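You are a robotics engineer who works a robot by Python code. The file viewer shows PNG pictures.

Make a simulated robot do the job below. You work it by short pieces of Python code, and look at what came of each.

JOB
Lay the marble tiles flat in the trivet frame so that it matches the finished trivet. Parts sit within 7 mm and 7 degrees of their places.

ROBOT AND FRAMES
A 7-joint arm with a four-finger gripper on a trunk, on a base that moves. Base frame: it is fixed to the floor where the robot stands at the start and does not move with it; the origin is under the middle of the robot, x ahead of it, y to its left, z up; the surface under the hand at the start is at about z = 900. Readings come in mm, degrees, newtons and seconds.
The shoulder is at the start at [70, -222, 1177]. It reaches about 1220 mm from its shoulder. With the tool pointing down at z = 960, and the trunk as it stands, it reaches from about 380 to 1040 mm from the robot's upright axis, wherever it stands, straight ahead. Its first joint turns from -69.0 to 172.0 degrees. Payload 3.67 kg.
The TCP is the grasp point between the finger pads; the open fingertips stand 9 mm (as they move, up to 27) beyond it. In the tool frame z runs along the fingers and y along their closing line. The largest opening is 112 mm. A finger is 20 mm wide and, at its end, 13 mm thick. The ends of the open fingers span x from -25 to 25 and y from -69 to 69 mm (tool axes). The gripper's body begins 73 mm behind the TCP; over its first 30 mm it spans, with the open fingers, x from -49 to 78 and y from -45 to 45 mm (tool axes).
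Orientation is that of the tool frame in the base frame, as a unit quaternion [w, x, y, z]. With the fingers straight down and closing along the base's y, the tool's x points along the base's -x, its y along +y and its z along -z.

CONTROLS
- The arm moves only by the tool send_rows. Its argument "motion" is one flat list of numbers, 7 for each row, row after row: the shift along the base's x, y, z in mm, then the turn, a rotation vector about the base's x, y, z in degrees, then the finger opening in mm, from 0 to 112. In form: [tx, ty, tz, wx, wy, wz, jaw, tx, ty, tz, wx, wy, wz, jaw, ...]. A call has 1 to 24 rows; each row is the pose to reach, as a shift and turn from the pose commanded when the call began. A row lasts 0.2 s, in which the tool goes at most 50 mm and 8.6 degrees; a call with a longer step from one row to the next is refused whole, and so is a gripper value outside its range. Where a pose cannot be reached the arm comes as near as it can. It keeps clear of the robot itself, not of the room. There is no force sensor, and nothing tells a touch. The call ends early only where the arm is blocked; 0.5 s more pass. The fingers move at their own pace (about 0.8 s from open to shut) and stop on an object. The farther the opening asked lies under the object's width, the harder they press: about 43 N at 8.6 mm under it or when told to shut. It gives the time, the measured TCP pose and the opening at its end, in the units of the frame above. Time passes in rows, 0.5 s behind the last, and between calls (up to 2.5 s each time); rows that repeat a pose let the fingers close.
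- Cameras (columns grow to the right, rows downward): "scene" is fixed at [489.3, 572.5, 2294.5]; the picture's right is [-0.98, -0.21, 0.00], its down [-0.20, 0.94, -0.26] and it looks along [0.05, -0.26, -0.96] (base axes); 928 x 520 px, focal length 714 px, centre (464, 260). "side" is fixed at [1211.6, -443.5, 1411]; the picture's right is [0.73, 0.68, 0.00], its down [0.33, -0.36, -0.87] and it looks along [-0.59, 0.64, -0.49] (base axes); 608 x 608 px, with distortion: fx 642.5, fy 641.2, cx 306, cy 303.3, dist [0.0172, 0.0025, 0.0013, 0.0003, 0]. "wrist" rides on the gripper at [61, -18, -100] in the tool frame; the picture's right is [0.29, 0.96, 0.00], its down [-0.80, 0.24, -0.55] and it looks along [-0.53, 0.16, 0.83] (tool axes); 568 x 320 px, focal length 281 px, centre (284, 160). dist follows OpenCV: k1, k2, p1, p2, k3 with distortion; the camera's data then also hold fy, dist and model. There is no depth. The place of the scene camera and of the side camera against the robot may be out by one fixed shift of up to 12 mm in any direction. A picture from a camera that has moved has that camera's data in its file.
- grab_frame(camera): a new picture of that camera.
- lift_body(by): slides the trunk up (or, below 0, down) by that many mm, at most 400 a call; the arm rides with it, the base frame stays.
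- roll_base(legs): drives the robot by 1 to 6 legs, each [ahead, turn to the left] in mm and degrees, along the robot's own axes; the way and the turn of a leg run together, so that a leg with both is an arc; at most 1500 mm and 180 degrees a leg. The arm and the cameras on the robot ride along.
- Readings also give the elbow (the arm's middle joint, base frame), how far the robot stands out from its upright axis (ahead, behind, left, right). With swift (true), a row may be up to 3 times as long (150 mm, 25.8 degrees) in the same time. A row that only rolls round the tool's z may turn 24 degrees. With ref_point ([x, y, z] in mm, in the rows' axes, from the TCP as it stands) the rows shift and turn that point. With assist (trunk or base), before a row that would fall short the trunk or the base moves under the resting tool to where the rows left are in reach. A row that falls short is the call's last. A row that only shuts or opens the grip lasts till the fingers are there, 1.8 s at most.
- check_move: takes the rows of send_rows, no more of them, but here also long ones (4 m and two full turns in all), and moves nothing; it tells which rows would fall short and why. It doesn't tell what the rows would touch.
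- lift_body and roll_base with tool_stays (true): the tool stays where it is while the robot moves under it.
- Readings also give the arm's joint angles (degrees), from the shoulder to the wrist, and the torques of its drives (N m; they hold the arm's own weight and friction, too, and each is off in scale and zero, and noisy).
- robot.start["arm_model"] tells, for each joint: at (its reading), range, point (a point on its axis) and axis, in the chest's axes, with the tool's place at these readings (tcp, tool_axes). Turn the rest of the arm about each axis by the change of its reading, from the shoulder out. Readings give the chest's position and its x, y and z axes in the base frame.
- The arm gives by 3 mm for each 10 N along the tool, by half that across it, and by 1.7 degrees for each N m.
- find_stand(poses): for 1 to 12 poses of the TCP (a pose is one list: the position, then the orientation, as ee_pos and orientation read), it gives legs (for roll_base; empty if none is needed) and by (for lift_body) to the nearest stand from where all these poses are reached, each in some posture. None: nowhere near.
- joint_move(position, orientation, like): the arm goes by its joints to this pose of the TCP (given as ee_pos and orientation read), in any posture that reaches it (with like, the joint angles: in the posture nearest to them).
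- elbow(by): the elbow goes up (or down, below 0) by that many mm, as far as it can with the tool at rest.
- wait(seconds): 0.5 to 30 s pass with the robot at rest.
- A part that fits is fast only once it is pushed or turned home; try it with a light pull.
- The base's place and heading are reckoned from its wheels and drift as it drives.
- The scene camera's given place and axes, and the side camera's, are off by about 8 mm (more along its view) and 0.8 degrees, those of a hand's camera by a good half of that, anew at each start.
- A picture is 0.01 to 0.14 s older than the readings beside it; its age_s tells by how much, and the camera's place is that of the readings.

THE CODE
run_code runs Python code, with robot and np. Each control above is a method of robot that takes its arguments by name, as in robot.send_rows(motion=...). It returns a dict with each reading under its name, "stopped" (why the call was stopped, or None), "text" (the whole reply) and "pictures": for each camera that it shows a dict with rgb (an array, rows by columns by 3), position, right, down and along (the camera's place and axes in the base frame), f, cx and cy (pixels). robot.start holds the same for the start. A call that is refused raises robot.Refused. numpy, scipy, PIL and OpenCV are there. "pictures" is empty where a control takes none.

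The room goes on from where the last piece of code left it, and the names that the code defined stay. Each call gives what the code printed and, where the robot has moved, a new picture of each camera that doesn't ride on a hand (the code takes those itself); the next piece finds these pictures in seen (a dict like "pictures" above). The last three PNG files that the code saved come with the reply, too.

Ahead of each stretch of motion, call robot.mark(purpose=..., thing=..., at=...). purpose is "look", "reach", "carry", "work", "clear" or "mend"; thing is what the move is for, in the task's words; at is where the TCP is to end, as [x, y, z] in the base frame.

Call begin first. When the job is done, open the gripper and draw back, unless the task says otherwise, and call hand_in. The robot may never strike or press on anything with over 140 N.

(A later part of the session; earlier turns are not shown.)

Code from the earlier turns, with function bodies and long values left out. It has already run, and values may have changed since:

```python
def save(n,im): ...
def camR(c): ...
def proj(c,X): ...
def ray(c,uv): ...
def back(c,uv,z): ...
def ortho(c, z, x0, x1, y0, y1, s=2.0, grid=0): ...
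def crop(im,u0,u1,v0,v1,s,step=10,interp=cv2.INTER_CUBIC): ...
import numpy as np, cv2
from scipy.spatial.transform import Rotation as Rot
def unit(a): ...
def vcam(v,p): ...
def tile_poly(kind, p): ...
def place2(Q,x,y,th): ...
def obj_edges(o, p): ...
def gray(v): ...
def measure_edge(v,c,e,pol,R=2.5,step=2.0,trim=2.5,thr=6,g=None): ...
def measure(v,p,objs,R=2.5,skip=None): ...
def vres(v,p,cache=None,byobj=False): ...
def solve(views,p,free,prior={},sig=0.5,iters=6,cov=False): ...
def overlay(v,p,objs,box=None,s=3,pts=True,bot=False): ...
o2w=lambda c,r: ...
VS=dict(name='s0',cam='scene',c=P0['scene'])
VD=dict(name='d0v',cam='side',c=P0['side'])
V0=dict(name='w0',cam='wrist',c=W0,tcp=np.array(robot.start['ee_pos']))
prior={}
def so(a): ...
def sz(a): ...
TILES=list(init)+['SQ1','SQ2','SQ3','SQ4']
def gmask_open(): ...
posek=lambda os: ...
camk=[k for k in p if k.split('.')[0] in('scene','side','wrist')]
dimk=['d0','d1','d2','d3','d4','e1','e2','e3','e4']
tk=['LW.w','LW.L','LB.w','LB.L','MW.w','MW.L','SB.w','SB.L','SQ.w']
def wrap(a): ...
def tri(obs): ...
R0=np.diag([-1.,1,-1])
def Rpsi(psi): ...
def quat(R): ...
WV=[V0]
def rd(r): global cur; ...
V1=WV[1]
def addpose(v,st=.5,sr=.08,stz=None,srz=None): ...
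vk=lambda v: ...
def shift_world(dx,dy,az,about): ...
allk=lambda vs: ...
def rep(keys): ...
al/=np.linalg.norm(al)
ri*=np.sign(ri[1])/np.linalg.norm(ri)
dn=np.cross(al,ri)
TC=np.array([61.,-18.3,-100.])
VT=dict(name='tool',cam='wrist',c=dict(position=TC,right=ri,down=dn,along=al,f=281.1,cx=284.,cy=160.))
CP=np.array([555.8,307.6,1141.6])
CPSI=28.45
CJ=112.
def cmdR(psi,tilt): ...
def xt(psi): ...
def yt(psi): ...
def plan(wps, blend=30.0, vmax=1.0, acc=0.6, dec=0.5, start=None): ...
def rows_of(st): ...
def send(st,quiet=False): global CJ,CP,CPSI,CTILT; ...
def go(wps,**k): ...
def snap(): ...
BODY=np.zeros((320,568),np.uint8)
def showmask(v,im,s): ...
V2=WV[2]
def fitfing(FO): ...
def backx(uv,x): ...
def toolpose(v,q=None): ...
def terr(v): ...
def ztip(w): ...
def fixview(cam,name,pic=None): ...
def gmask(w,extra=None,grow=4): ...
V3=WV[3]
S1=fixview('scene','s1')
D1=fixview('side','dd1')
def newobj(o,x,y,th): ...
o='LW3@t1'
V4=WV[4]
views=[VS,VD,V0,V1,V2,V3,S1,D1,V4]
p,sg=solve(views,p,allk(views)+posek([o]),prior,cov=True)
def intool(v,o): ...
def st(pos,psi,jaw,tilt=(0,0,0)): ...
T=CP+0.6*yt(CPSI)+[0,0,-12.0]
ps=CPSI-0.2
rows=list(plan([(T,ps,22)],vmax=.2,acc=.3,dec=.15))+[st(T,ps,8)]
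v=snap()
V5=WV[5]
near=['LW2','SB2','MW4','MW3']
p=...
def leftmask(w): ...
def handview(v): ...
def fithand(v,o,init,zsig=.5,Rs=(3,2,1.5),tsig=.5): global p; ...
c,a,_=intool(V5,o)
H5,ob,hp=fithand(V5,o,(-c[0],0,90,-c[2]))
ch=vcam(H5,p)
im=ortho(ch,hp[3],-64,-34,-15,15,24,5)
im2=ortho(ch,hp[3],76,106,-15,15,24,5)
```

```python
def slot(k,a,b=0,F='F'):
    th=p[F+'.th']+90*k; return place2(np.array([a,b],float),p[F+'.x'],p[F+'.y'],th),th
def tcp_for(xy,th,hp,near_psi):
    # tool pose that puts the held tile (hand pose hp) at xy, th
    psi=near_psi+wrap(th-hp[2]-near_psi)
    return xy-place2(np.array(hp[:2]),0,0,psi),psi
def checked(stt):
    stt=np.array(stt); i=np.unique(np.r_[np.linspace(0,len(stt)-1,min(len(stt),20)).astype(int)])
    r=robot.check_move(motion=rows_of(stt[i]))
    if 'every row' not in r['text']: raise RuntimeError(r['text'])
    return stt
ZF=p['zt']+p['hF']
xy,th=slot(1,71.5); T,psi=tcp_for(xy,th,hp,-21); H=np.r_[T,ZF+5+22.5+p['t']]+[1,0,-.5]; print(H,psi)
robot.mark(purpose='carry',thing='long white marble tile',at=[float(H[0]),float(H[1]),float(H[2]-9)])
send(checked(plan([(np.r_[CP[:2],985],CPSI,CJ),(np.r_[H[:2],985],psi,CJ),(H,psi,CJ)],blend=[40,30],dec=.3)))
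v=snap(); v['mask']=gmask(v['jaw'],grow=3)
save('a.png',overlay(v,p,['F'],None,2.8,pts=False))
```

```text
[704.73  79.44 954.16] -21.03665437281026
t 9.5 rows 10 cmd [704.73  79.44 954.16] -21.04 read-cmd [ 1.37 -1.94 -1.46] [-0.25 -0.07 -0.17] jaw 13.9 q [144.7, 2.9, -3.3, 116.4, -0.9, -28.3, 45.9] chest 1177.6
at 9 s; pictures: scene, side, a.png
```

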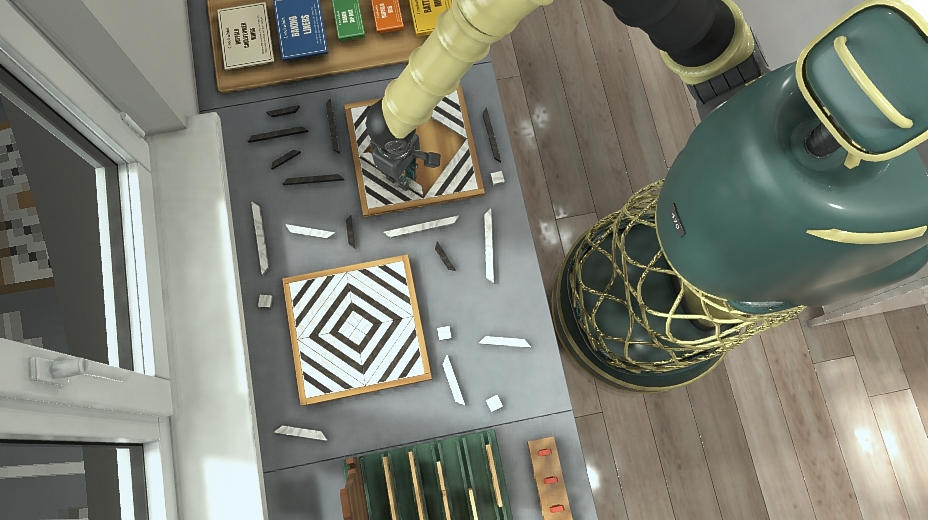

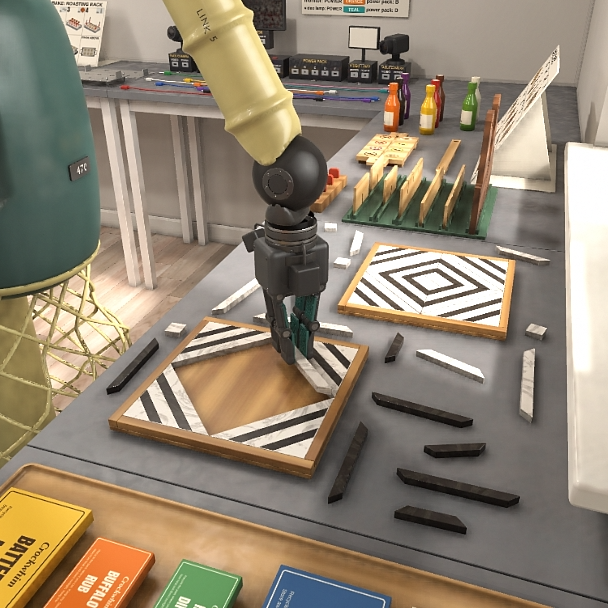

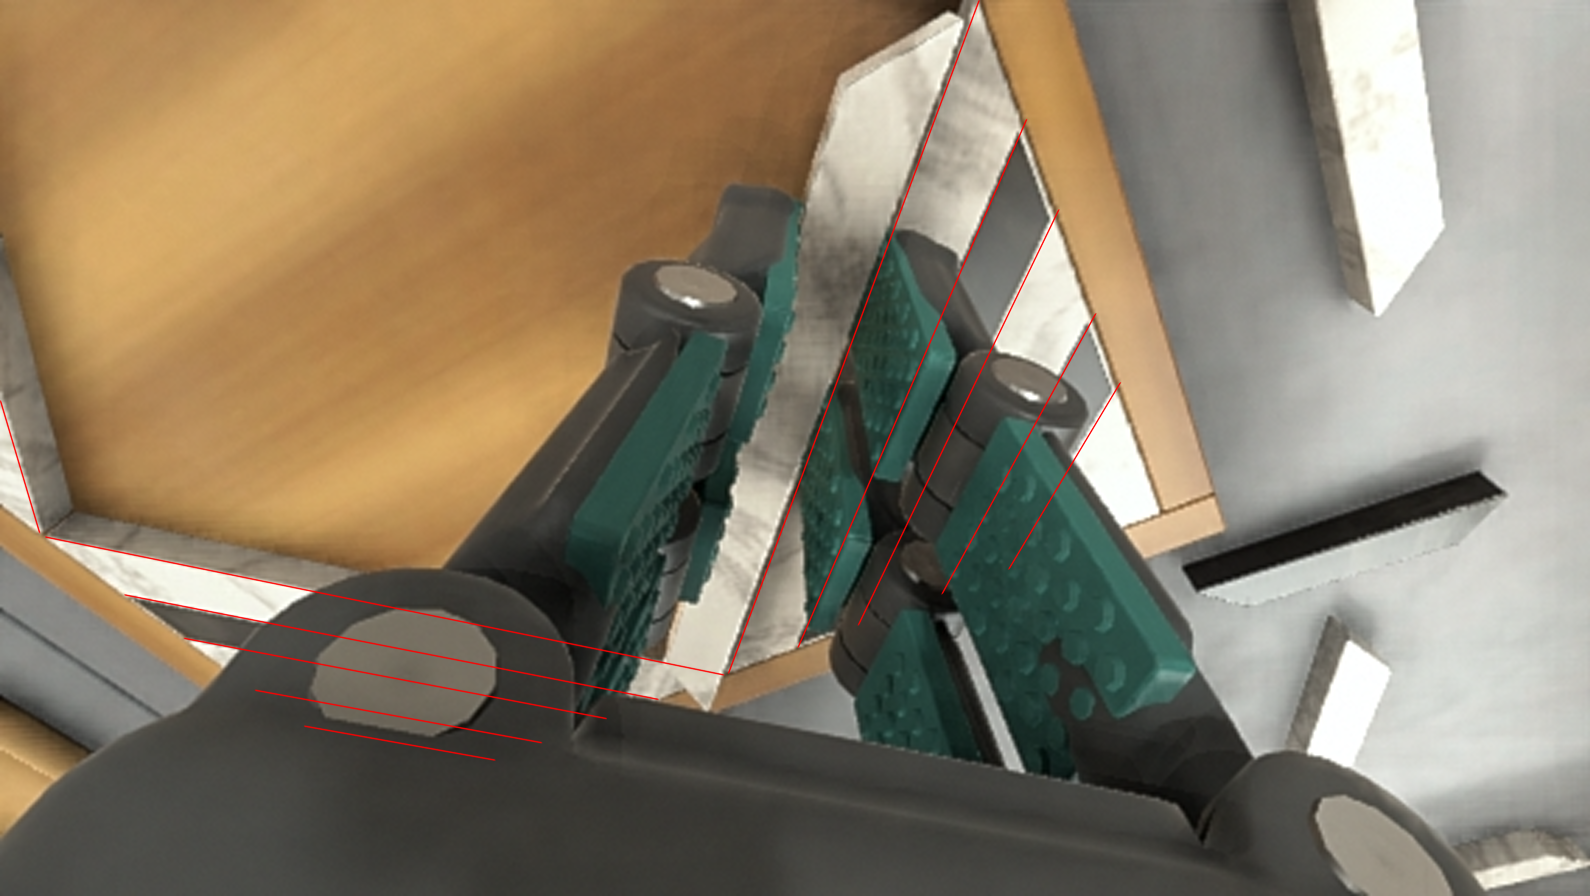

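```python
_oe=obj_edges
def obj_edges(o,p):
    E,T=_oe(o,p)
    if o.split('@')[0]=='F':
        E=list(E); z=p['zt']+p['hR']
        for k in range(4):
            for nm,pol in(('r0',1),('r1',-1)):
                d=p[nm]; Q=place2(np.array([[d,-d+2],[d,d-2]]),p[o+'.x'],p[o+'.y'],p[o+'.th']+45+90*k)
                E.append(np.c_[Q,[z,z]]); T.append((nm,pol,k))
        E=np.array(E)
    return E,T
p.update(r0=113.8,r1=125.8,hR=p['hF']); prior['hR']=(17.5,1)
def wood(v):
    if 'gw' not in v: a=v['c']['rgb'].astype(float); v['gw']=(a[...,0]-a[...,2])/(a[...,0]+a[...,2]+30)*300
    return v['gw']
def measure(v,p,objs,R=2.5,skip=None):
    c=vcam(v,p); M={}
    for o in objs:
        E,T=obj_edges(o,p); idx=[];U=[]
        for i,(e,(tag,pol,k)) in enumerate(zip(E,T)):
            d=e[1]-e[0]; out=np.array([d[1],-d[0],0]); out/=np.linalg.norm(out)
            w=c['position']-e.mean(0); facing=out@w/w[2]
            if skip and skip(o,tag,k,facing): continue
            if tag=='bot' and (facing<=0.02 or pol<0): continue
            if tag=='top' and pol>0 and facing>0.02: continue
            if tag=='r1' and facing>-0.02: continue
            u=measure_edge(v,c,e,pol,R,g=wood(v) if tag[0]=='r' else None)
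            if len(u)>=3: U.append(u); idx+= [i]*len(u)
        if U:
            U=np.vstack(U); cc=dict(v['c']); cc.update(right=[1,0,0],down=[0,1,0],along=[0,0,1])
            M[o]=(np.array(idx),ray(cc,U),U)
    v['M']=M; return M
def heldbox(o,hp,grow=0.):
    Q=place2(tile_poly(o[:2],p),*hp[:3]); X=np.vstack([np.c_[Q,[hp[3]]*4],np.c_[Q,[hp[3]-p['t']]*4]])
    return X@R0
V6=WV[6]; H6,ob,hp6=fithand(V6,o,hp,tsig=1)
V6['mask']=gmask(V6['jaw'],extra=heldbox(o,hp6),grow=3); addpose(V6,.6,.12)
for v in(VS,VD,V0,V1):
    measure(v,p,['F','G']+TILES,2.5)
p=solve([VS,VD,V0,V1],p,['r0','r1','hR'],prior)
for v in(VS,VD,V0,V1): measure(v,p,['F','G']+TILES,1.5)
near=['F','LW1','SB1','MW1']
for R in(4,2,1.5):
    measure(V6,p,near,R); p=solve([V6],p,vk(V6),prior)
views=[VS,VD,V0,V1,V2,V3,S1,D1,V4,V5,V6]; dimk+=['r0','r1','hR']; EXTRA=[o]
def bundle():
    global p,sg
    p,sg=solve(views,p,allk(views)+posek(EXTRA),prior,cov=True)
    print([float(round(np.std(vres(v,p)),2)) for v in views]); rep(camk[-7:]+posek(['F'])+dimk+['zt','hF','t']+tk)
bundle(); rep(vk(V6)); print(terr(V6))
def held_in_frame(v,hp,k,F='F'):
    P,R=toolpose(v); Rh=R@R0; X=P+Rh@np.array([hp[0],hp[1],hp[3]]); n=Rh@np.r_[unit(hp[2]),0]
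    th=p[F+'.th']+90*k; d=X[:2]-[p[F+'.x'],p[F+'.y']]
    up=Rh@Rot.from_rotvec(np.radians([hp[4],hp[5],0])).apply([0,0,1.])
    return np.array([d@unit(th),d@unit(th+90),wrap(np.degrees(np.arctan2(n[1],n[0]))-th),X[2]-p['zt']-p['hF'],np.degrees(up[:2]@unit(th)),np.degrees(up[:2]@unit(th+90))])
print('a,b,yaw,top above frame,lean a,lean b',held_in_frame(V6,hp6,1))
save('a.png',showmask(V6,overlay(V6,p,near,None,2.8),2.8)); save('b.png',overlay(H6,p,[ob],(200,400,0,270),5))
```

```text
in hand x,y,th,ztop,roll,pitch [ 21.81  -0.08  90.02 -23.08  -0.41  -0.  ] sd [0.08 0.07 0.06 0.4  0.91 0.26] rms 0.26 170
[0.2, 0.2, 0.19, 0.14, 0.16, 0.14, 0.18, 0.23, 0.26, 0.15, 0.24]
{'wrist.tx': (-0.78, 0.05), 'wrist.rx': (0.16, 0.04), 'wrist.ty': (2.06, 0.05), 'wrist.ry': (-0.18, 0.06), 'wrist.tz': (-2.44, 0.05), 'wrist.rz': (-0.14, 0.06), 'wrist.b': (0.18, 0.02), 'F.x': (698.93, 0.53), 'F.y': (3.84, 0.52), 'F.th': (-21.04, 0.08), 'd0': (80.67, 0.13), 'd1': (95.21, 0.16), 'd2': (107.11, 0.17), 'd3': (122.8, 0.2), 'd4': (134.63, 0.22), 'e1': (65.84, 0.12), 'e2': (52.4, 0.1), 'e3': (37.65, 0.09), 'e4': (24.23, 0.1), 'r0': (114.24, 0.19), 'r1': (126.05, 0.21), 'hR': (17.53, 0.11), 'zt': (899.56, 0.44), 'hF': (17.69, 0.1), 't': (9.5, 0.11), 'LW.w': (13.64, 0.04), 'LW.L': (157.81, 0.32), 'LB.w': (11.98, 0.11), 'LB.L': (128.98, 0.55), 'MW.w': (14.87, 0.05), 'MW.L': (103.8, 0.31), 'SB.w': (11.65, 0.08), 'SB.L': (72.27, 0.24), 'SQ.w': (23.83, 0.12)}
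{'w6.dx': (-0.66, 0.41), 'w6.dy': (0.5, 0.4), 'w6.dz': (0.52, 0.26), 'w6.ax': (-0.07, 0.05), 'w6.ay': (-0.24, 0.07), 'w6.az': (0.06, 0.05)}
(array([ 0.19, -1.77, -1.31]), array([-0.16, -0.17, -0.07]))
a,b,yaw,top above frame,lean a,lean b [70.93 -0.99 -0.06 12.6   0.49  0.22]
at 9 s; pictures: a.png, b.png
```

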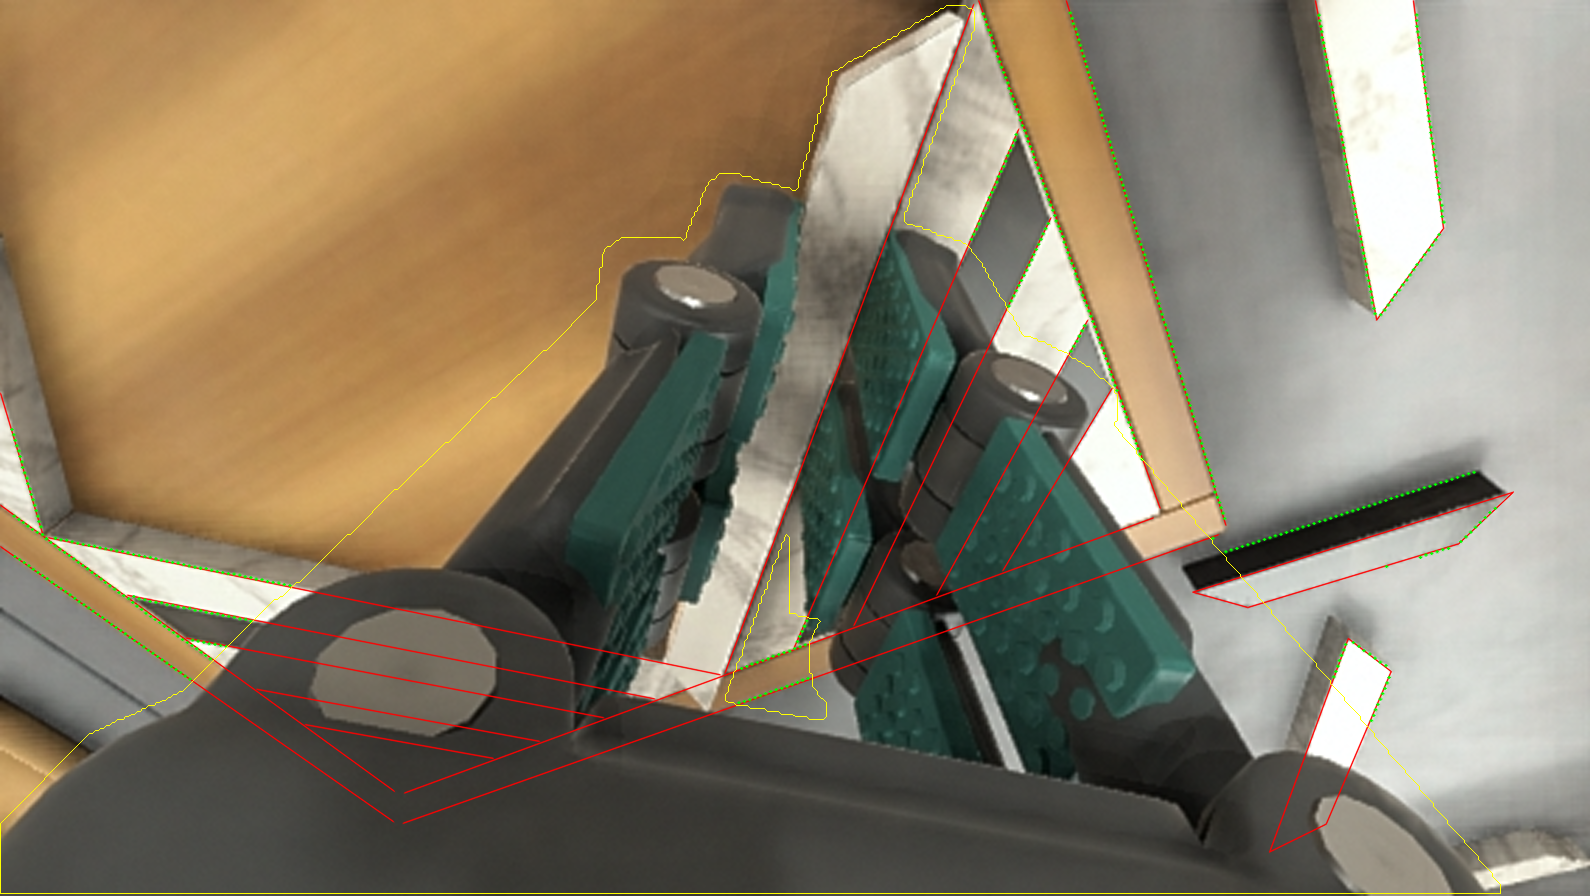

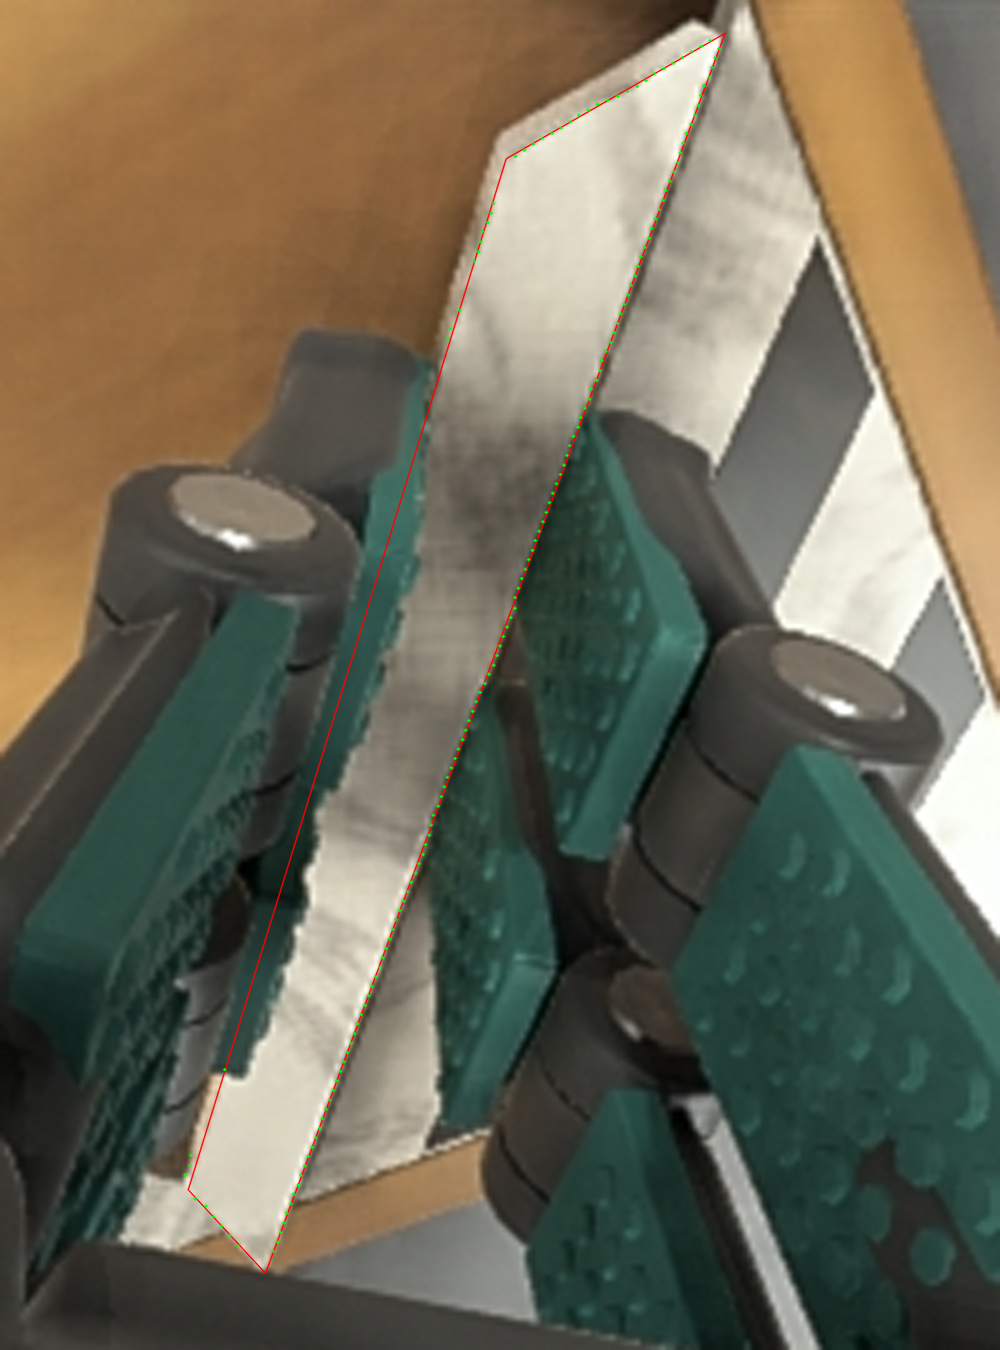

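```python
def sv(k,a,b,z=0): th=p['F.th']+90*k; return np.r_[unit(th)*a+unit(th+90)*b,z]
k=1; s=held_in_frame(V6,hp6,k)
A=CP+sv(k,72.2-s[0],-s[1],-1); ps=CPSI-s[2]; B=A+[0,0,-7]
send([st(A,ps,CJ),st((A+B)/2,ps,CJ),st(B,ps,CJ)])
def look_held(o,hp,k,near,tsig=1,Rs=(3,2,1.5),show=True):
    global p
    v=snap(); h,ob,hp2=fithand(v,o,hp,tsig=tsig)
    v['mask']=gmask(v['jaw'],extra=heldbox(o,hp2),grow=3); addpose(v,.6,.12)
    for R in Rs:
        measure(v,p,near,R); p,s_=solve([v],p,vk(v),prior,cov=True)
    s=held_in_frame(v,hp2,k)
    print('view sd',np.array(list(s_.values())),'rms',round(np.std(vres(v,p)),2),'terr',*terr(v)); print('a,b,yaw,top,lean a,lean b',s,'tips over frame',round(toolpose(v)[0][2]-ztip(v['jaw'])-p['zt']-p['hF'],2))
    if show: save('a.png',overlay(v,p,near,None,2.8,pts=False)); save('b.png',overlay(h,p,[ob],(200,400,0,270),5,pts=False))
    return v,hp2,s
v,hp,s=look_held(o,hp,k,near)
```

```text
t 10.5 rows 3 cmd [704.26  80.98 946.16] -20.98 read-cmd [1.94 1.22 0.34] [-0.23  0.04 -0.11] jaw 13.9 q [144.0, 2.6, -3.1, 116.2, -0.8, -27.8, 46.1] chest 1177.6
in hand x,y,th,ztop,roll,pitch [ 22.01  -0.22  90.   -23.12  -0.61   0.04] sd [0.08 0.07 0.05 0.36 0.9  0.24] rms 0.26 174
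view sd [0.06 0.04 0.04 0.01 0.04 0.02] rms 0.26 terr [-0.27  0.32  0.35] [-0.2  -0.09 -0.09]
a,b,yaw,top,lean a,lean b [73.84  1.01 -0.03  6.19  0.77  0.12] tips over frame 2.99
at 10 s; pictures: scene, side, a.png, b.png
```

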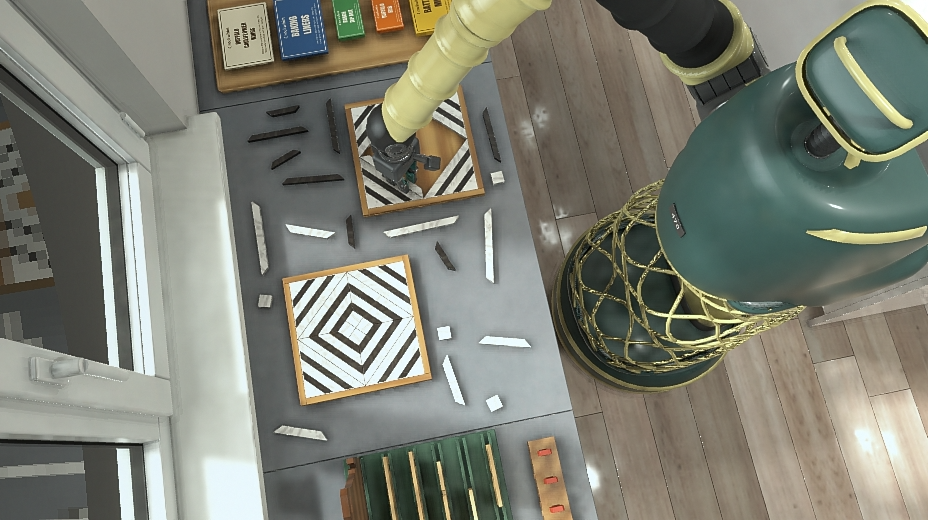

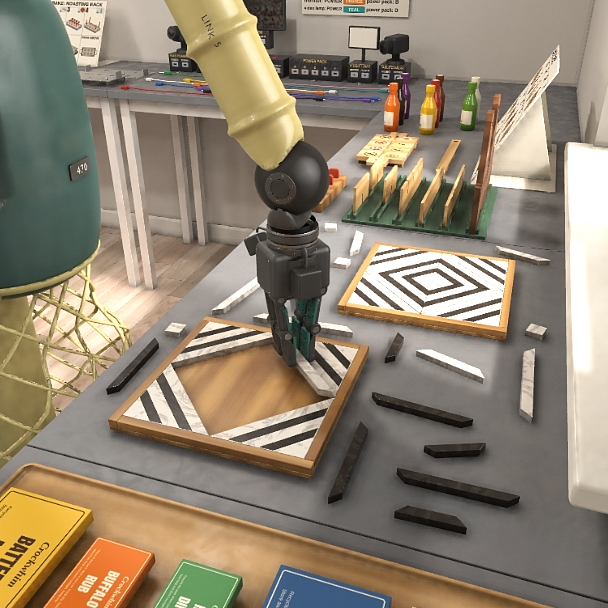

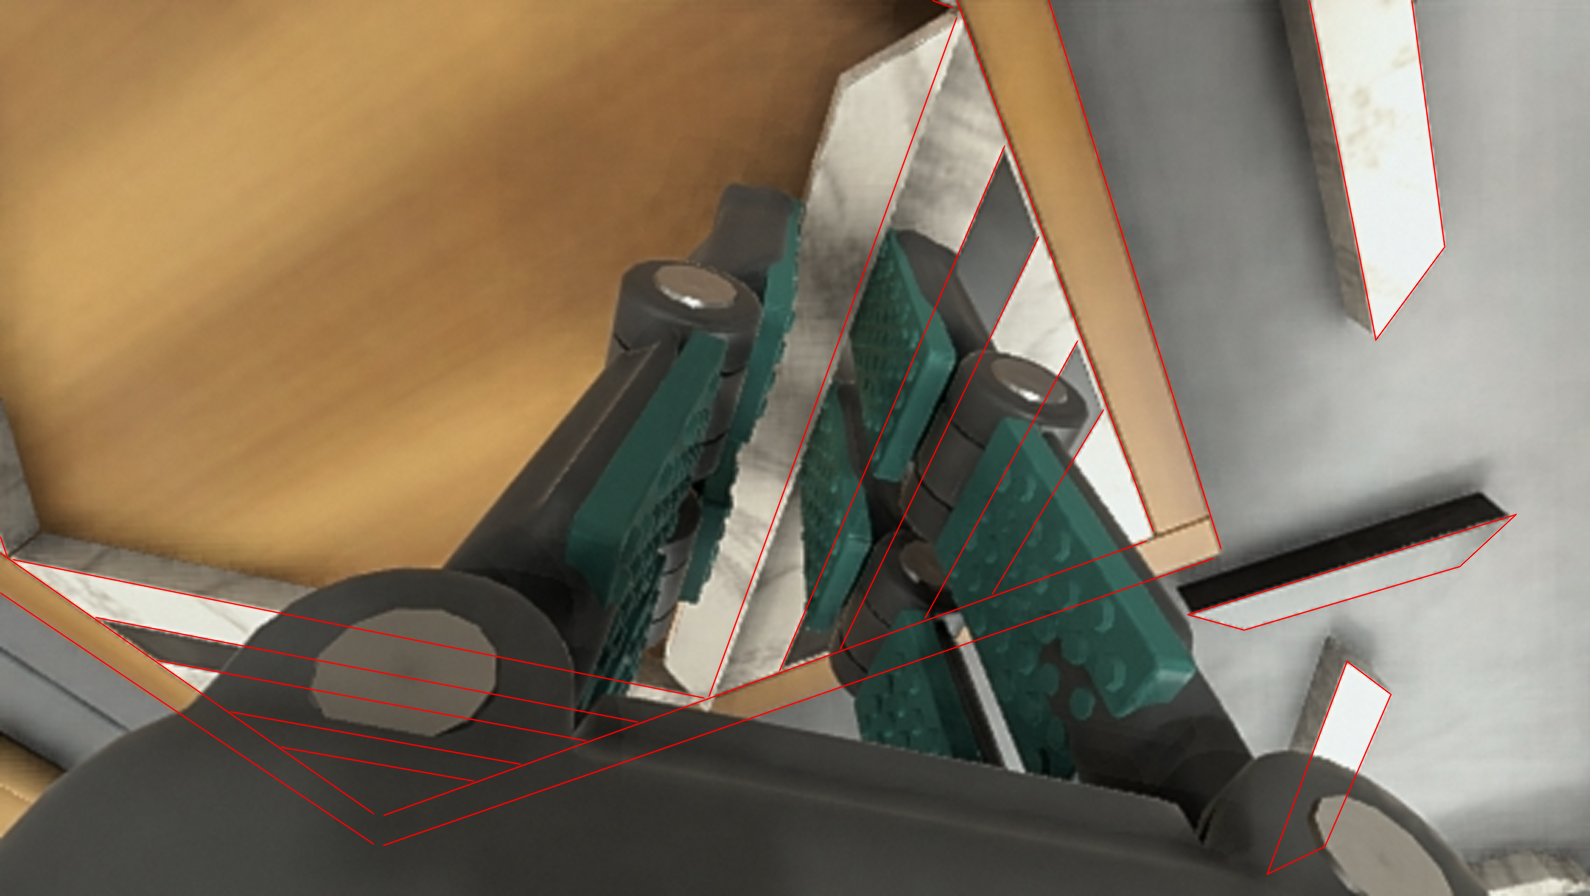

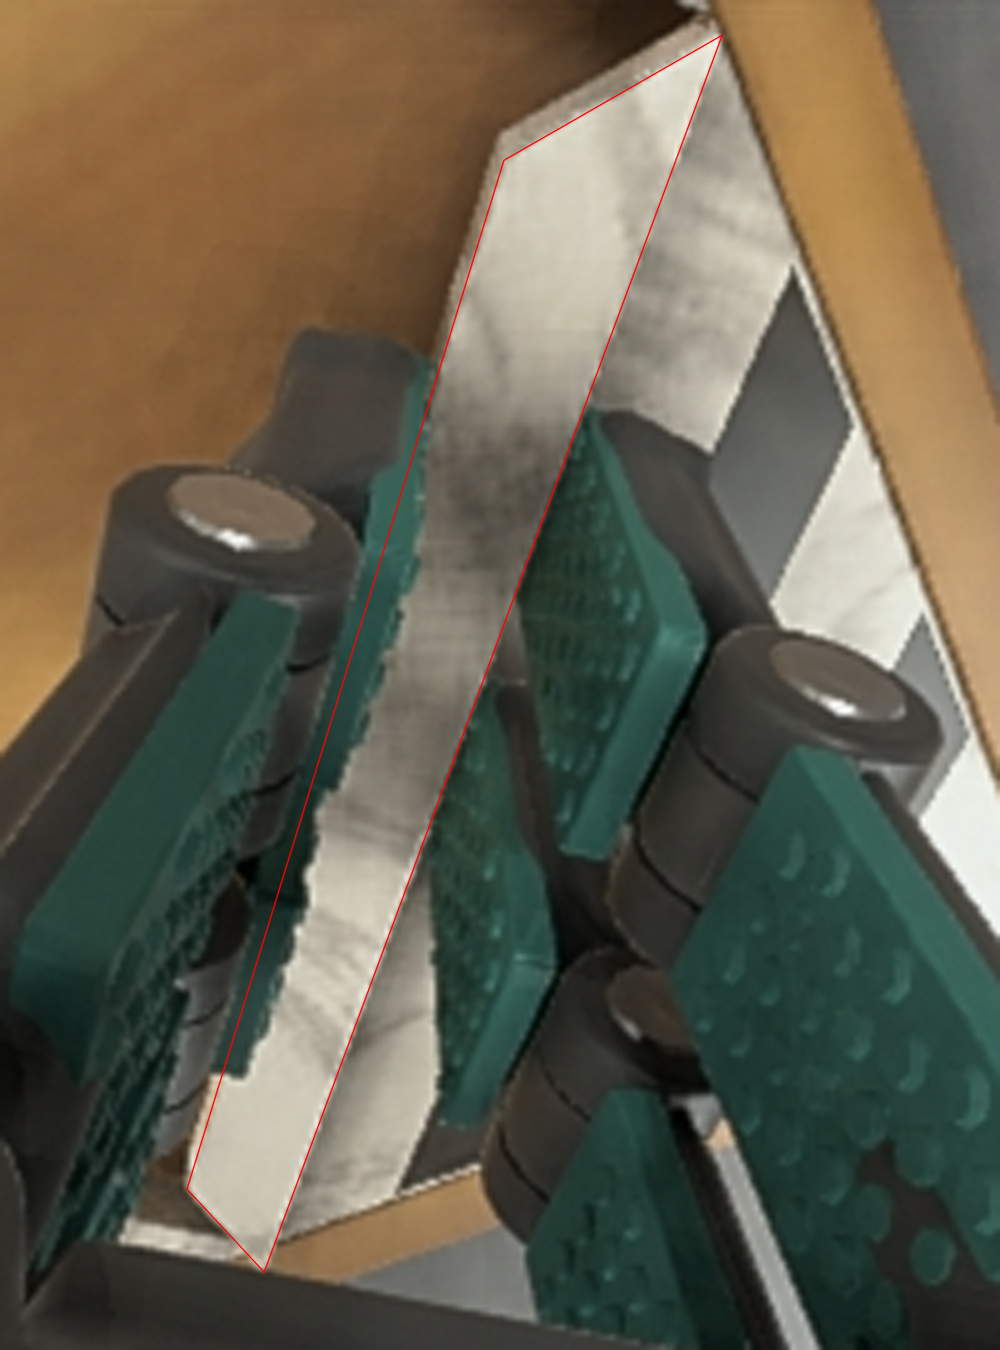

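```python
for w_ in WV[2:]: print(w_['name'],*terr(w_),np.array(w_['tcp'])-w_['cmd'][0],w_['c']['position']-w_['cmd'][0]-Rpsi(w_['cmd'][1])@TC)
send([st(CP+sv(k,0,-1.0,-1.5),CPSI,CJ)])
v,hp,s=look_held(o,hp,k,near)
print(v['c']['position']-v['cmd'][0]-Rpsi(v['cmd'][1])@TC)
```

```text
w2 [-1.73 -0.06 -0.9 ] [-0.15 -0.37 -0.03] [-0.5  -1.04 -1.9 ] [-1.78 -0.12 -0.5 ]
w3 [-1.57  0.34  0.15] [-0.14 -0.24 -0.08] [0.11 0.08 0.06] [-3.42  0.16  0.36]
w4 [-0.43 -0.48  0.15] [-0.13 -0.12  0.23] [ 1.23 -0.24 -1.3 ] [-0.3  -0.48  0.2 ]
w5 [-0.62  0.48  0.5 ] [-0.13 -0.17 -0.14] [ 0.29  0.92 -0.5 ] [-0.4   0.31  1.  ]
w6 [ 0.19 -1.77 -1.31] [-0.16 -0.17 -0.07] [ 1.37 -1.94 -1.46] [ 0.97 -1.95 -1.76]
w7 [-0.27  0.32  0.35] [-0.2  -0.09 -0.09] [1.94 1.22 0.34] [ 0.15 -0.74  0.04]
t 11.0 rows 1 cmd [705.19  80.62 944.66] -20.98 read-cmd [ 0.71 -0.02  0.24] [-0.11  0.02 -0.11] jaw 13.9 q [143.9, 2.7, -3.1, 116.2, -0.8, -27.6, 46.0] chest 1177.6
in hand x,y,th,ztop,roll,pitch [ 22.01  -0.2   89.98 -23.34  -0.48  -0.07] sd [0.09 0.07 0.05 0.37 0.9  0.24] rms 0.26 174
view sd [0.06 0.03 0.04 0.01 0.04 0.02] rms 0.26 terr [-0.91  0.32  0.39] [-0.15 -0.14 -0.09]
a,b,yaw,top,lean a,lean b [73.64  0.59 -0.05  4.53  0.57  0.26] tips over frame 1.53
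[-0.79 -0.08 -0.16]
at 11 s; pictures: scene, side, a.png, b.png
```

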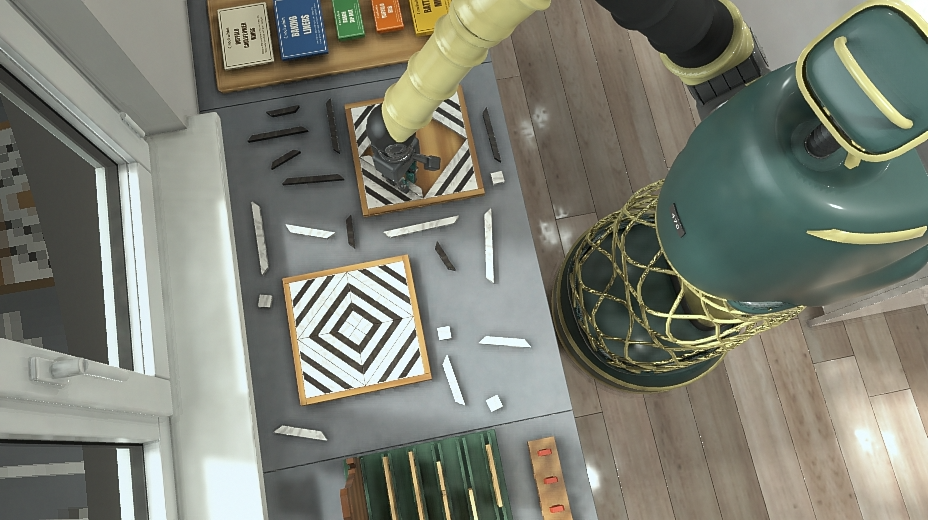

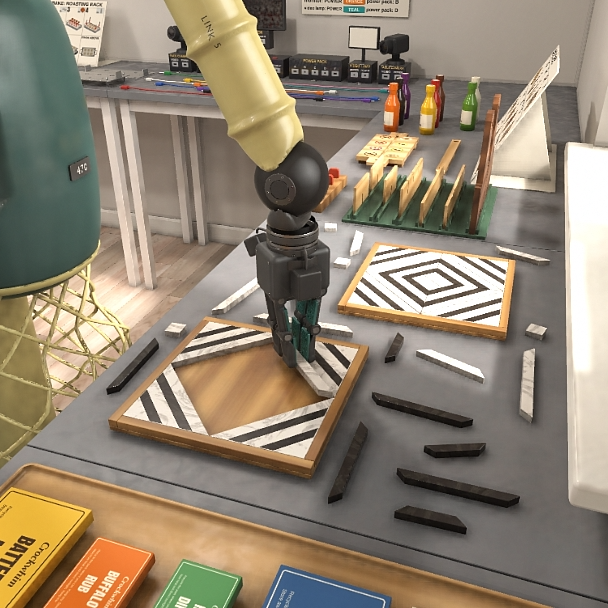

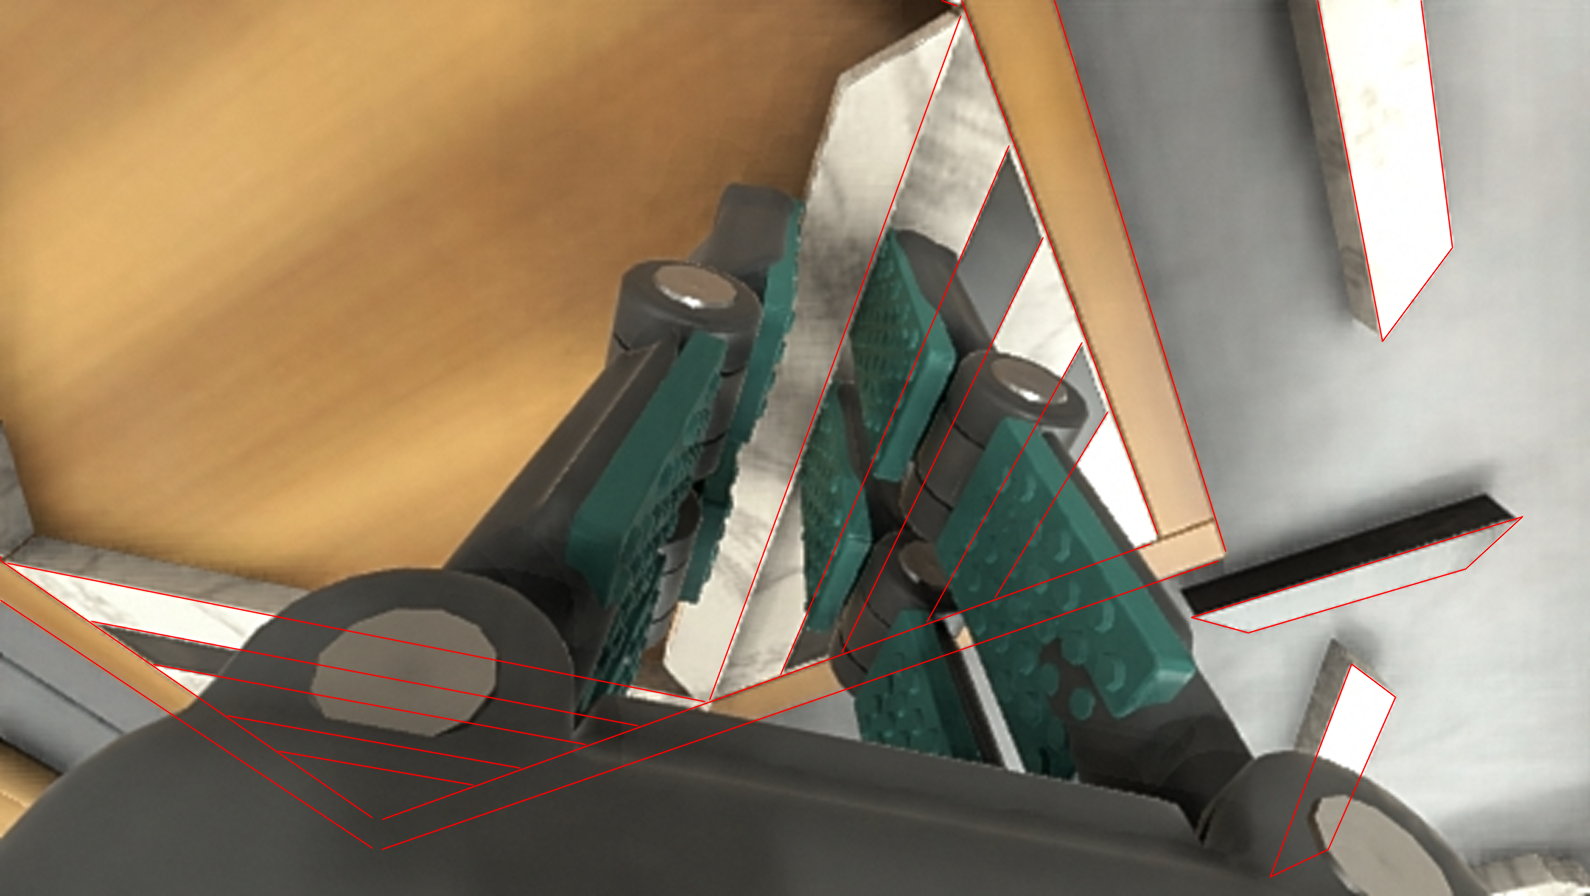

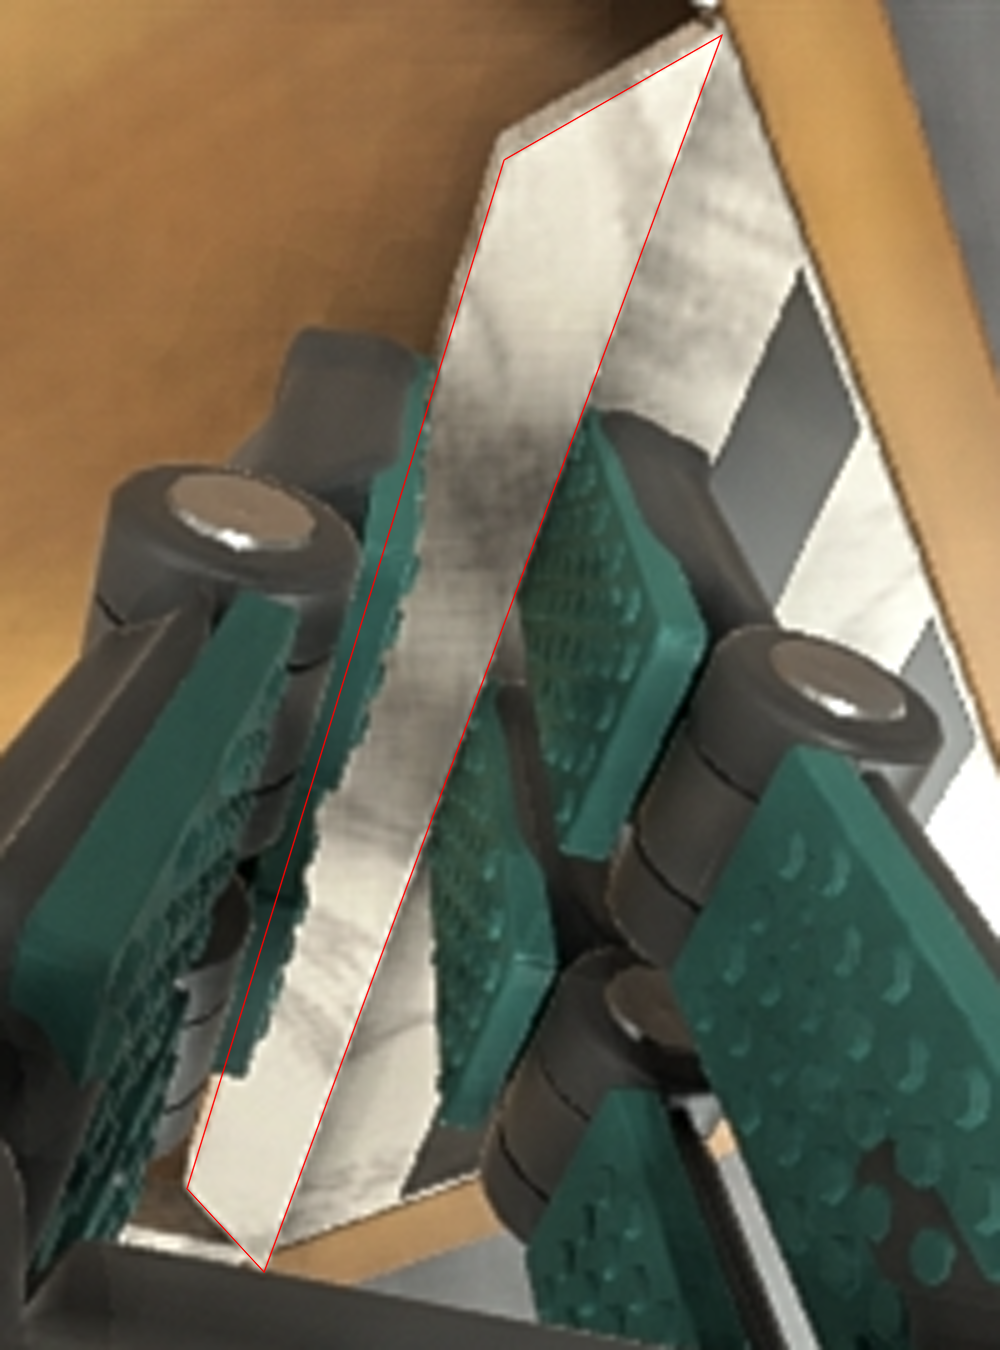

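```python
robot.mark(purpose='clear',thing='long white marble tile',at=[float(a) for a in CP+[0,0,12]])
send([st(CP,CPSI,22),st(CP+[0,0,4],CPSI,25),st(CP+[0,0,12],CPSI,28)])
PL={}
def inframe(ob,k):
    th=p['F.th']+90*k; d=np.array([p[ob+'.x']-p['F.x'],p[ob+'.y']-p['F.y']])
    return np.array([d@unit(th),d@unit(th+90),wrap(p[ob+'.th']-th)])
def look_placed(o,k,s,near,Rs=(3,2,1.5)):
    global p
    v=snap(); v['mask']=gmask(v['jaw'],grow=2); addpose(v,.6,.12)
    ob=o.split('@')[0]+'@f'; xy,th=slot(k,s[0],s[1]); newobj(ob,*xy,th+s[2]); PL[ob]=k
    for R in Rs:
        measure(v,p,near,R,skip=lambda o_,t,kk,f:t=='d0' and ('LW' in o and kk==k or any(q[:2]=='LW' and PL[q]==kk for q in PL))); p=solve([v],p,vk(v),prior)
    M=dict(v['M'])
    for R in Rs:
        measure(v,p,[ob],R); p,s_=solve([v],p,posek([ob]),{},cov=True)
    print('placed',ob,inframe(ob,k),'sd',np.array(list(s_.values())),'rms',round(np.std(vres(v,p)),2),'terr',*terr(v)); v['M'].update(M)
    save('a.png',overlay(v,p,near+[ob],None,2.8,pts=False)); save('b.png',crop(v['c']['rgb'],190,410,0,270,5,0))
    return v
v=look_placed(o,k,s,near)
```

```text
t 12.3 rows 3 cmd [705.19  80.62 956.66] -20.98 read-cmd [-0.19 -1.22 -0.36] [-0.11  0.02 -0.11] jaw 27.4 q [145.1, 2.7, -3.2, 116.4, -0.7, -28.6, 45.9] chest 1177.6
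placed LW3@f [72.84  0.8  -0.09] sd [0.08 0.04 0.03] rms 0.42 terr [-1.22 -0.95 -0.29] [-0.08 -0.18 -0.11]
at 12 s; pictures: scene, side, a.png, b.png
```

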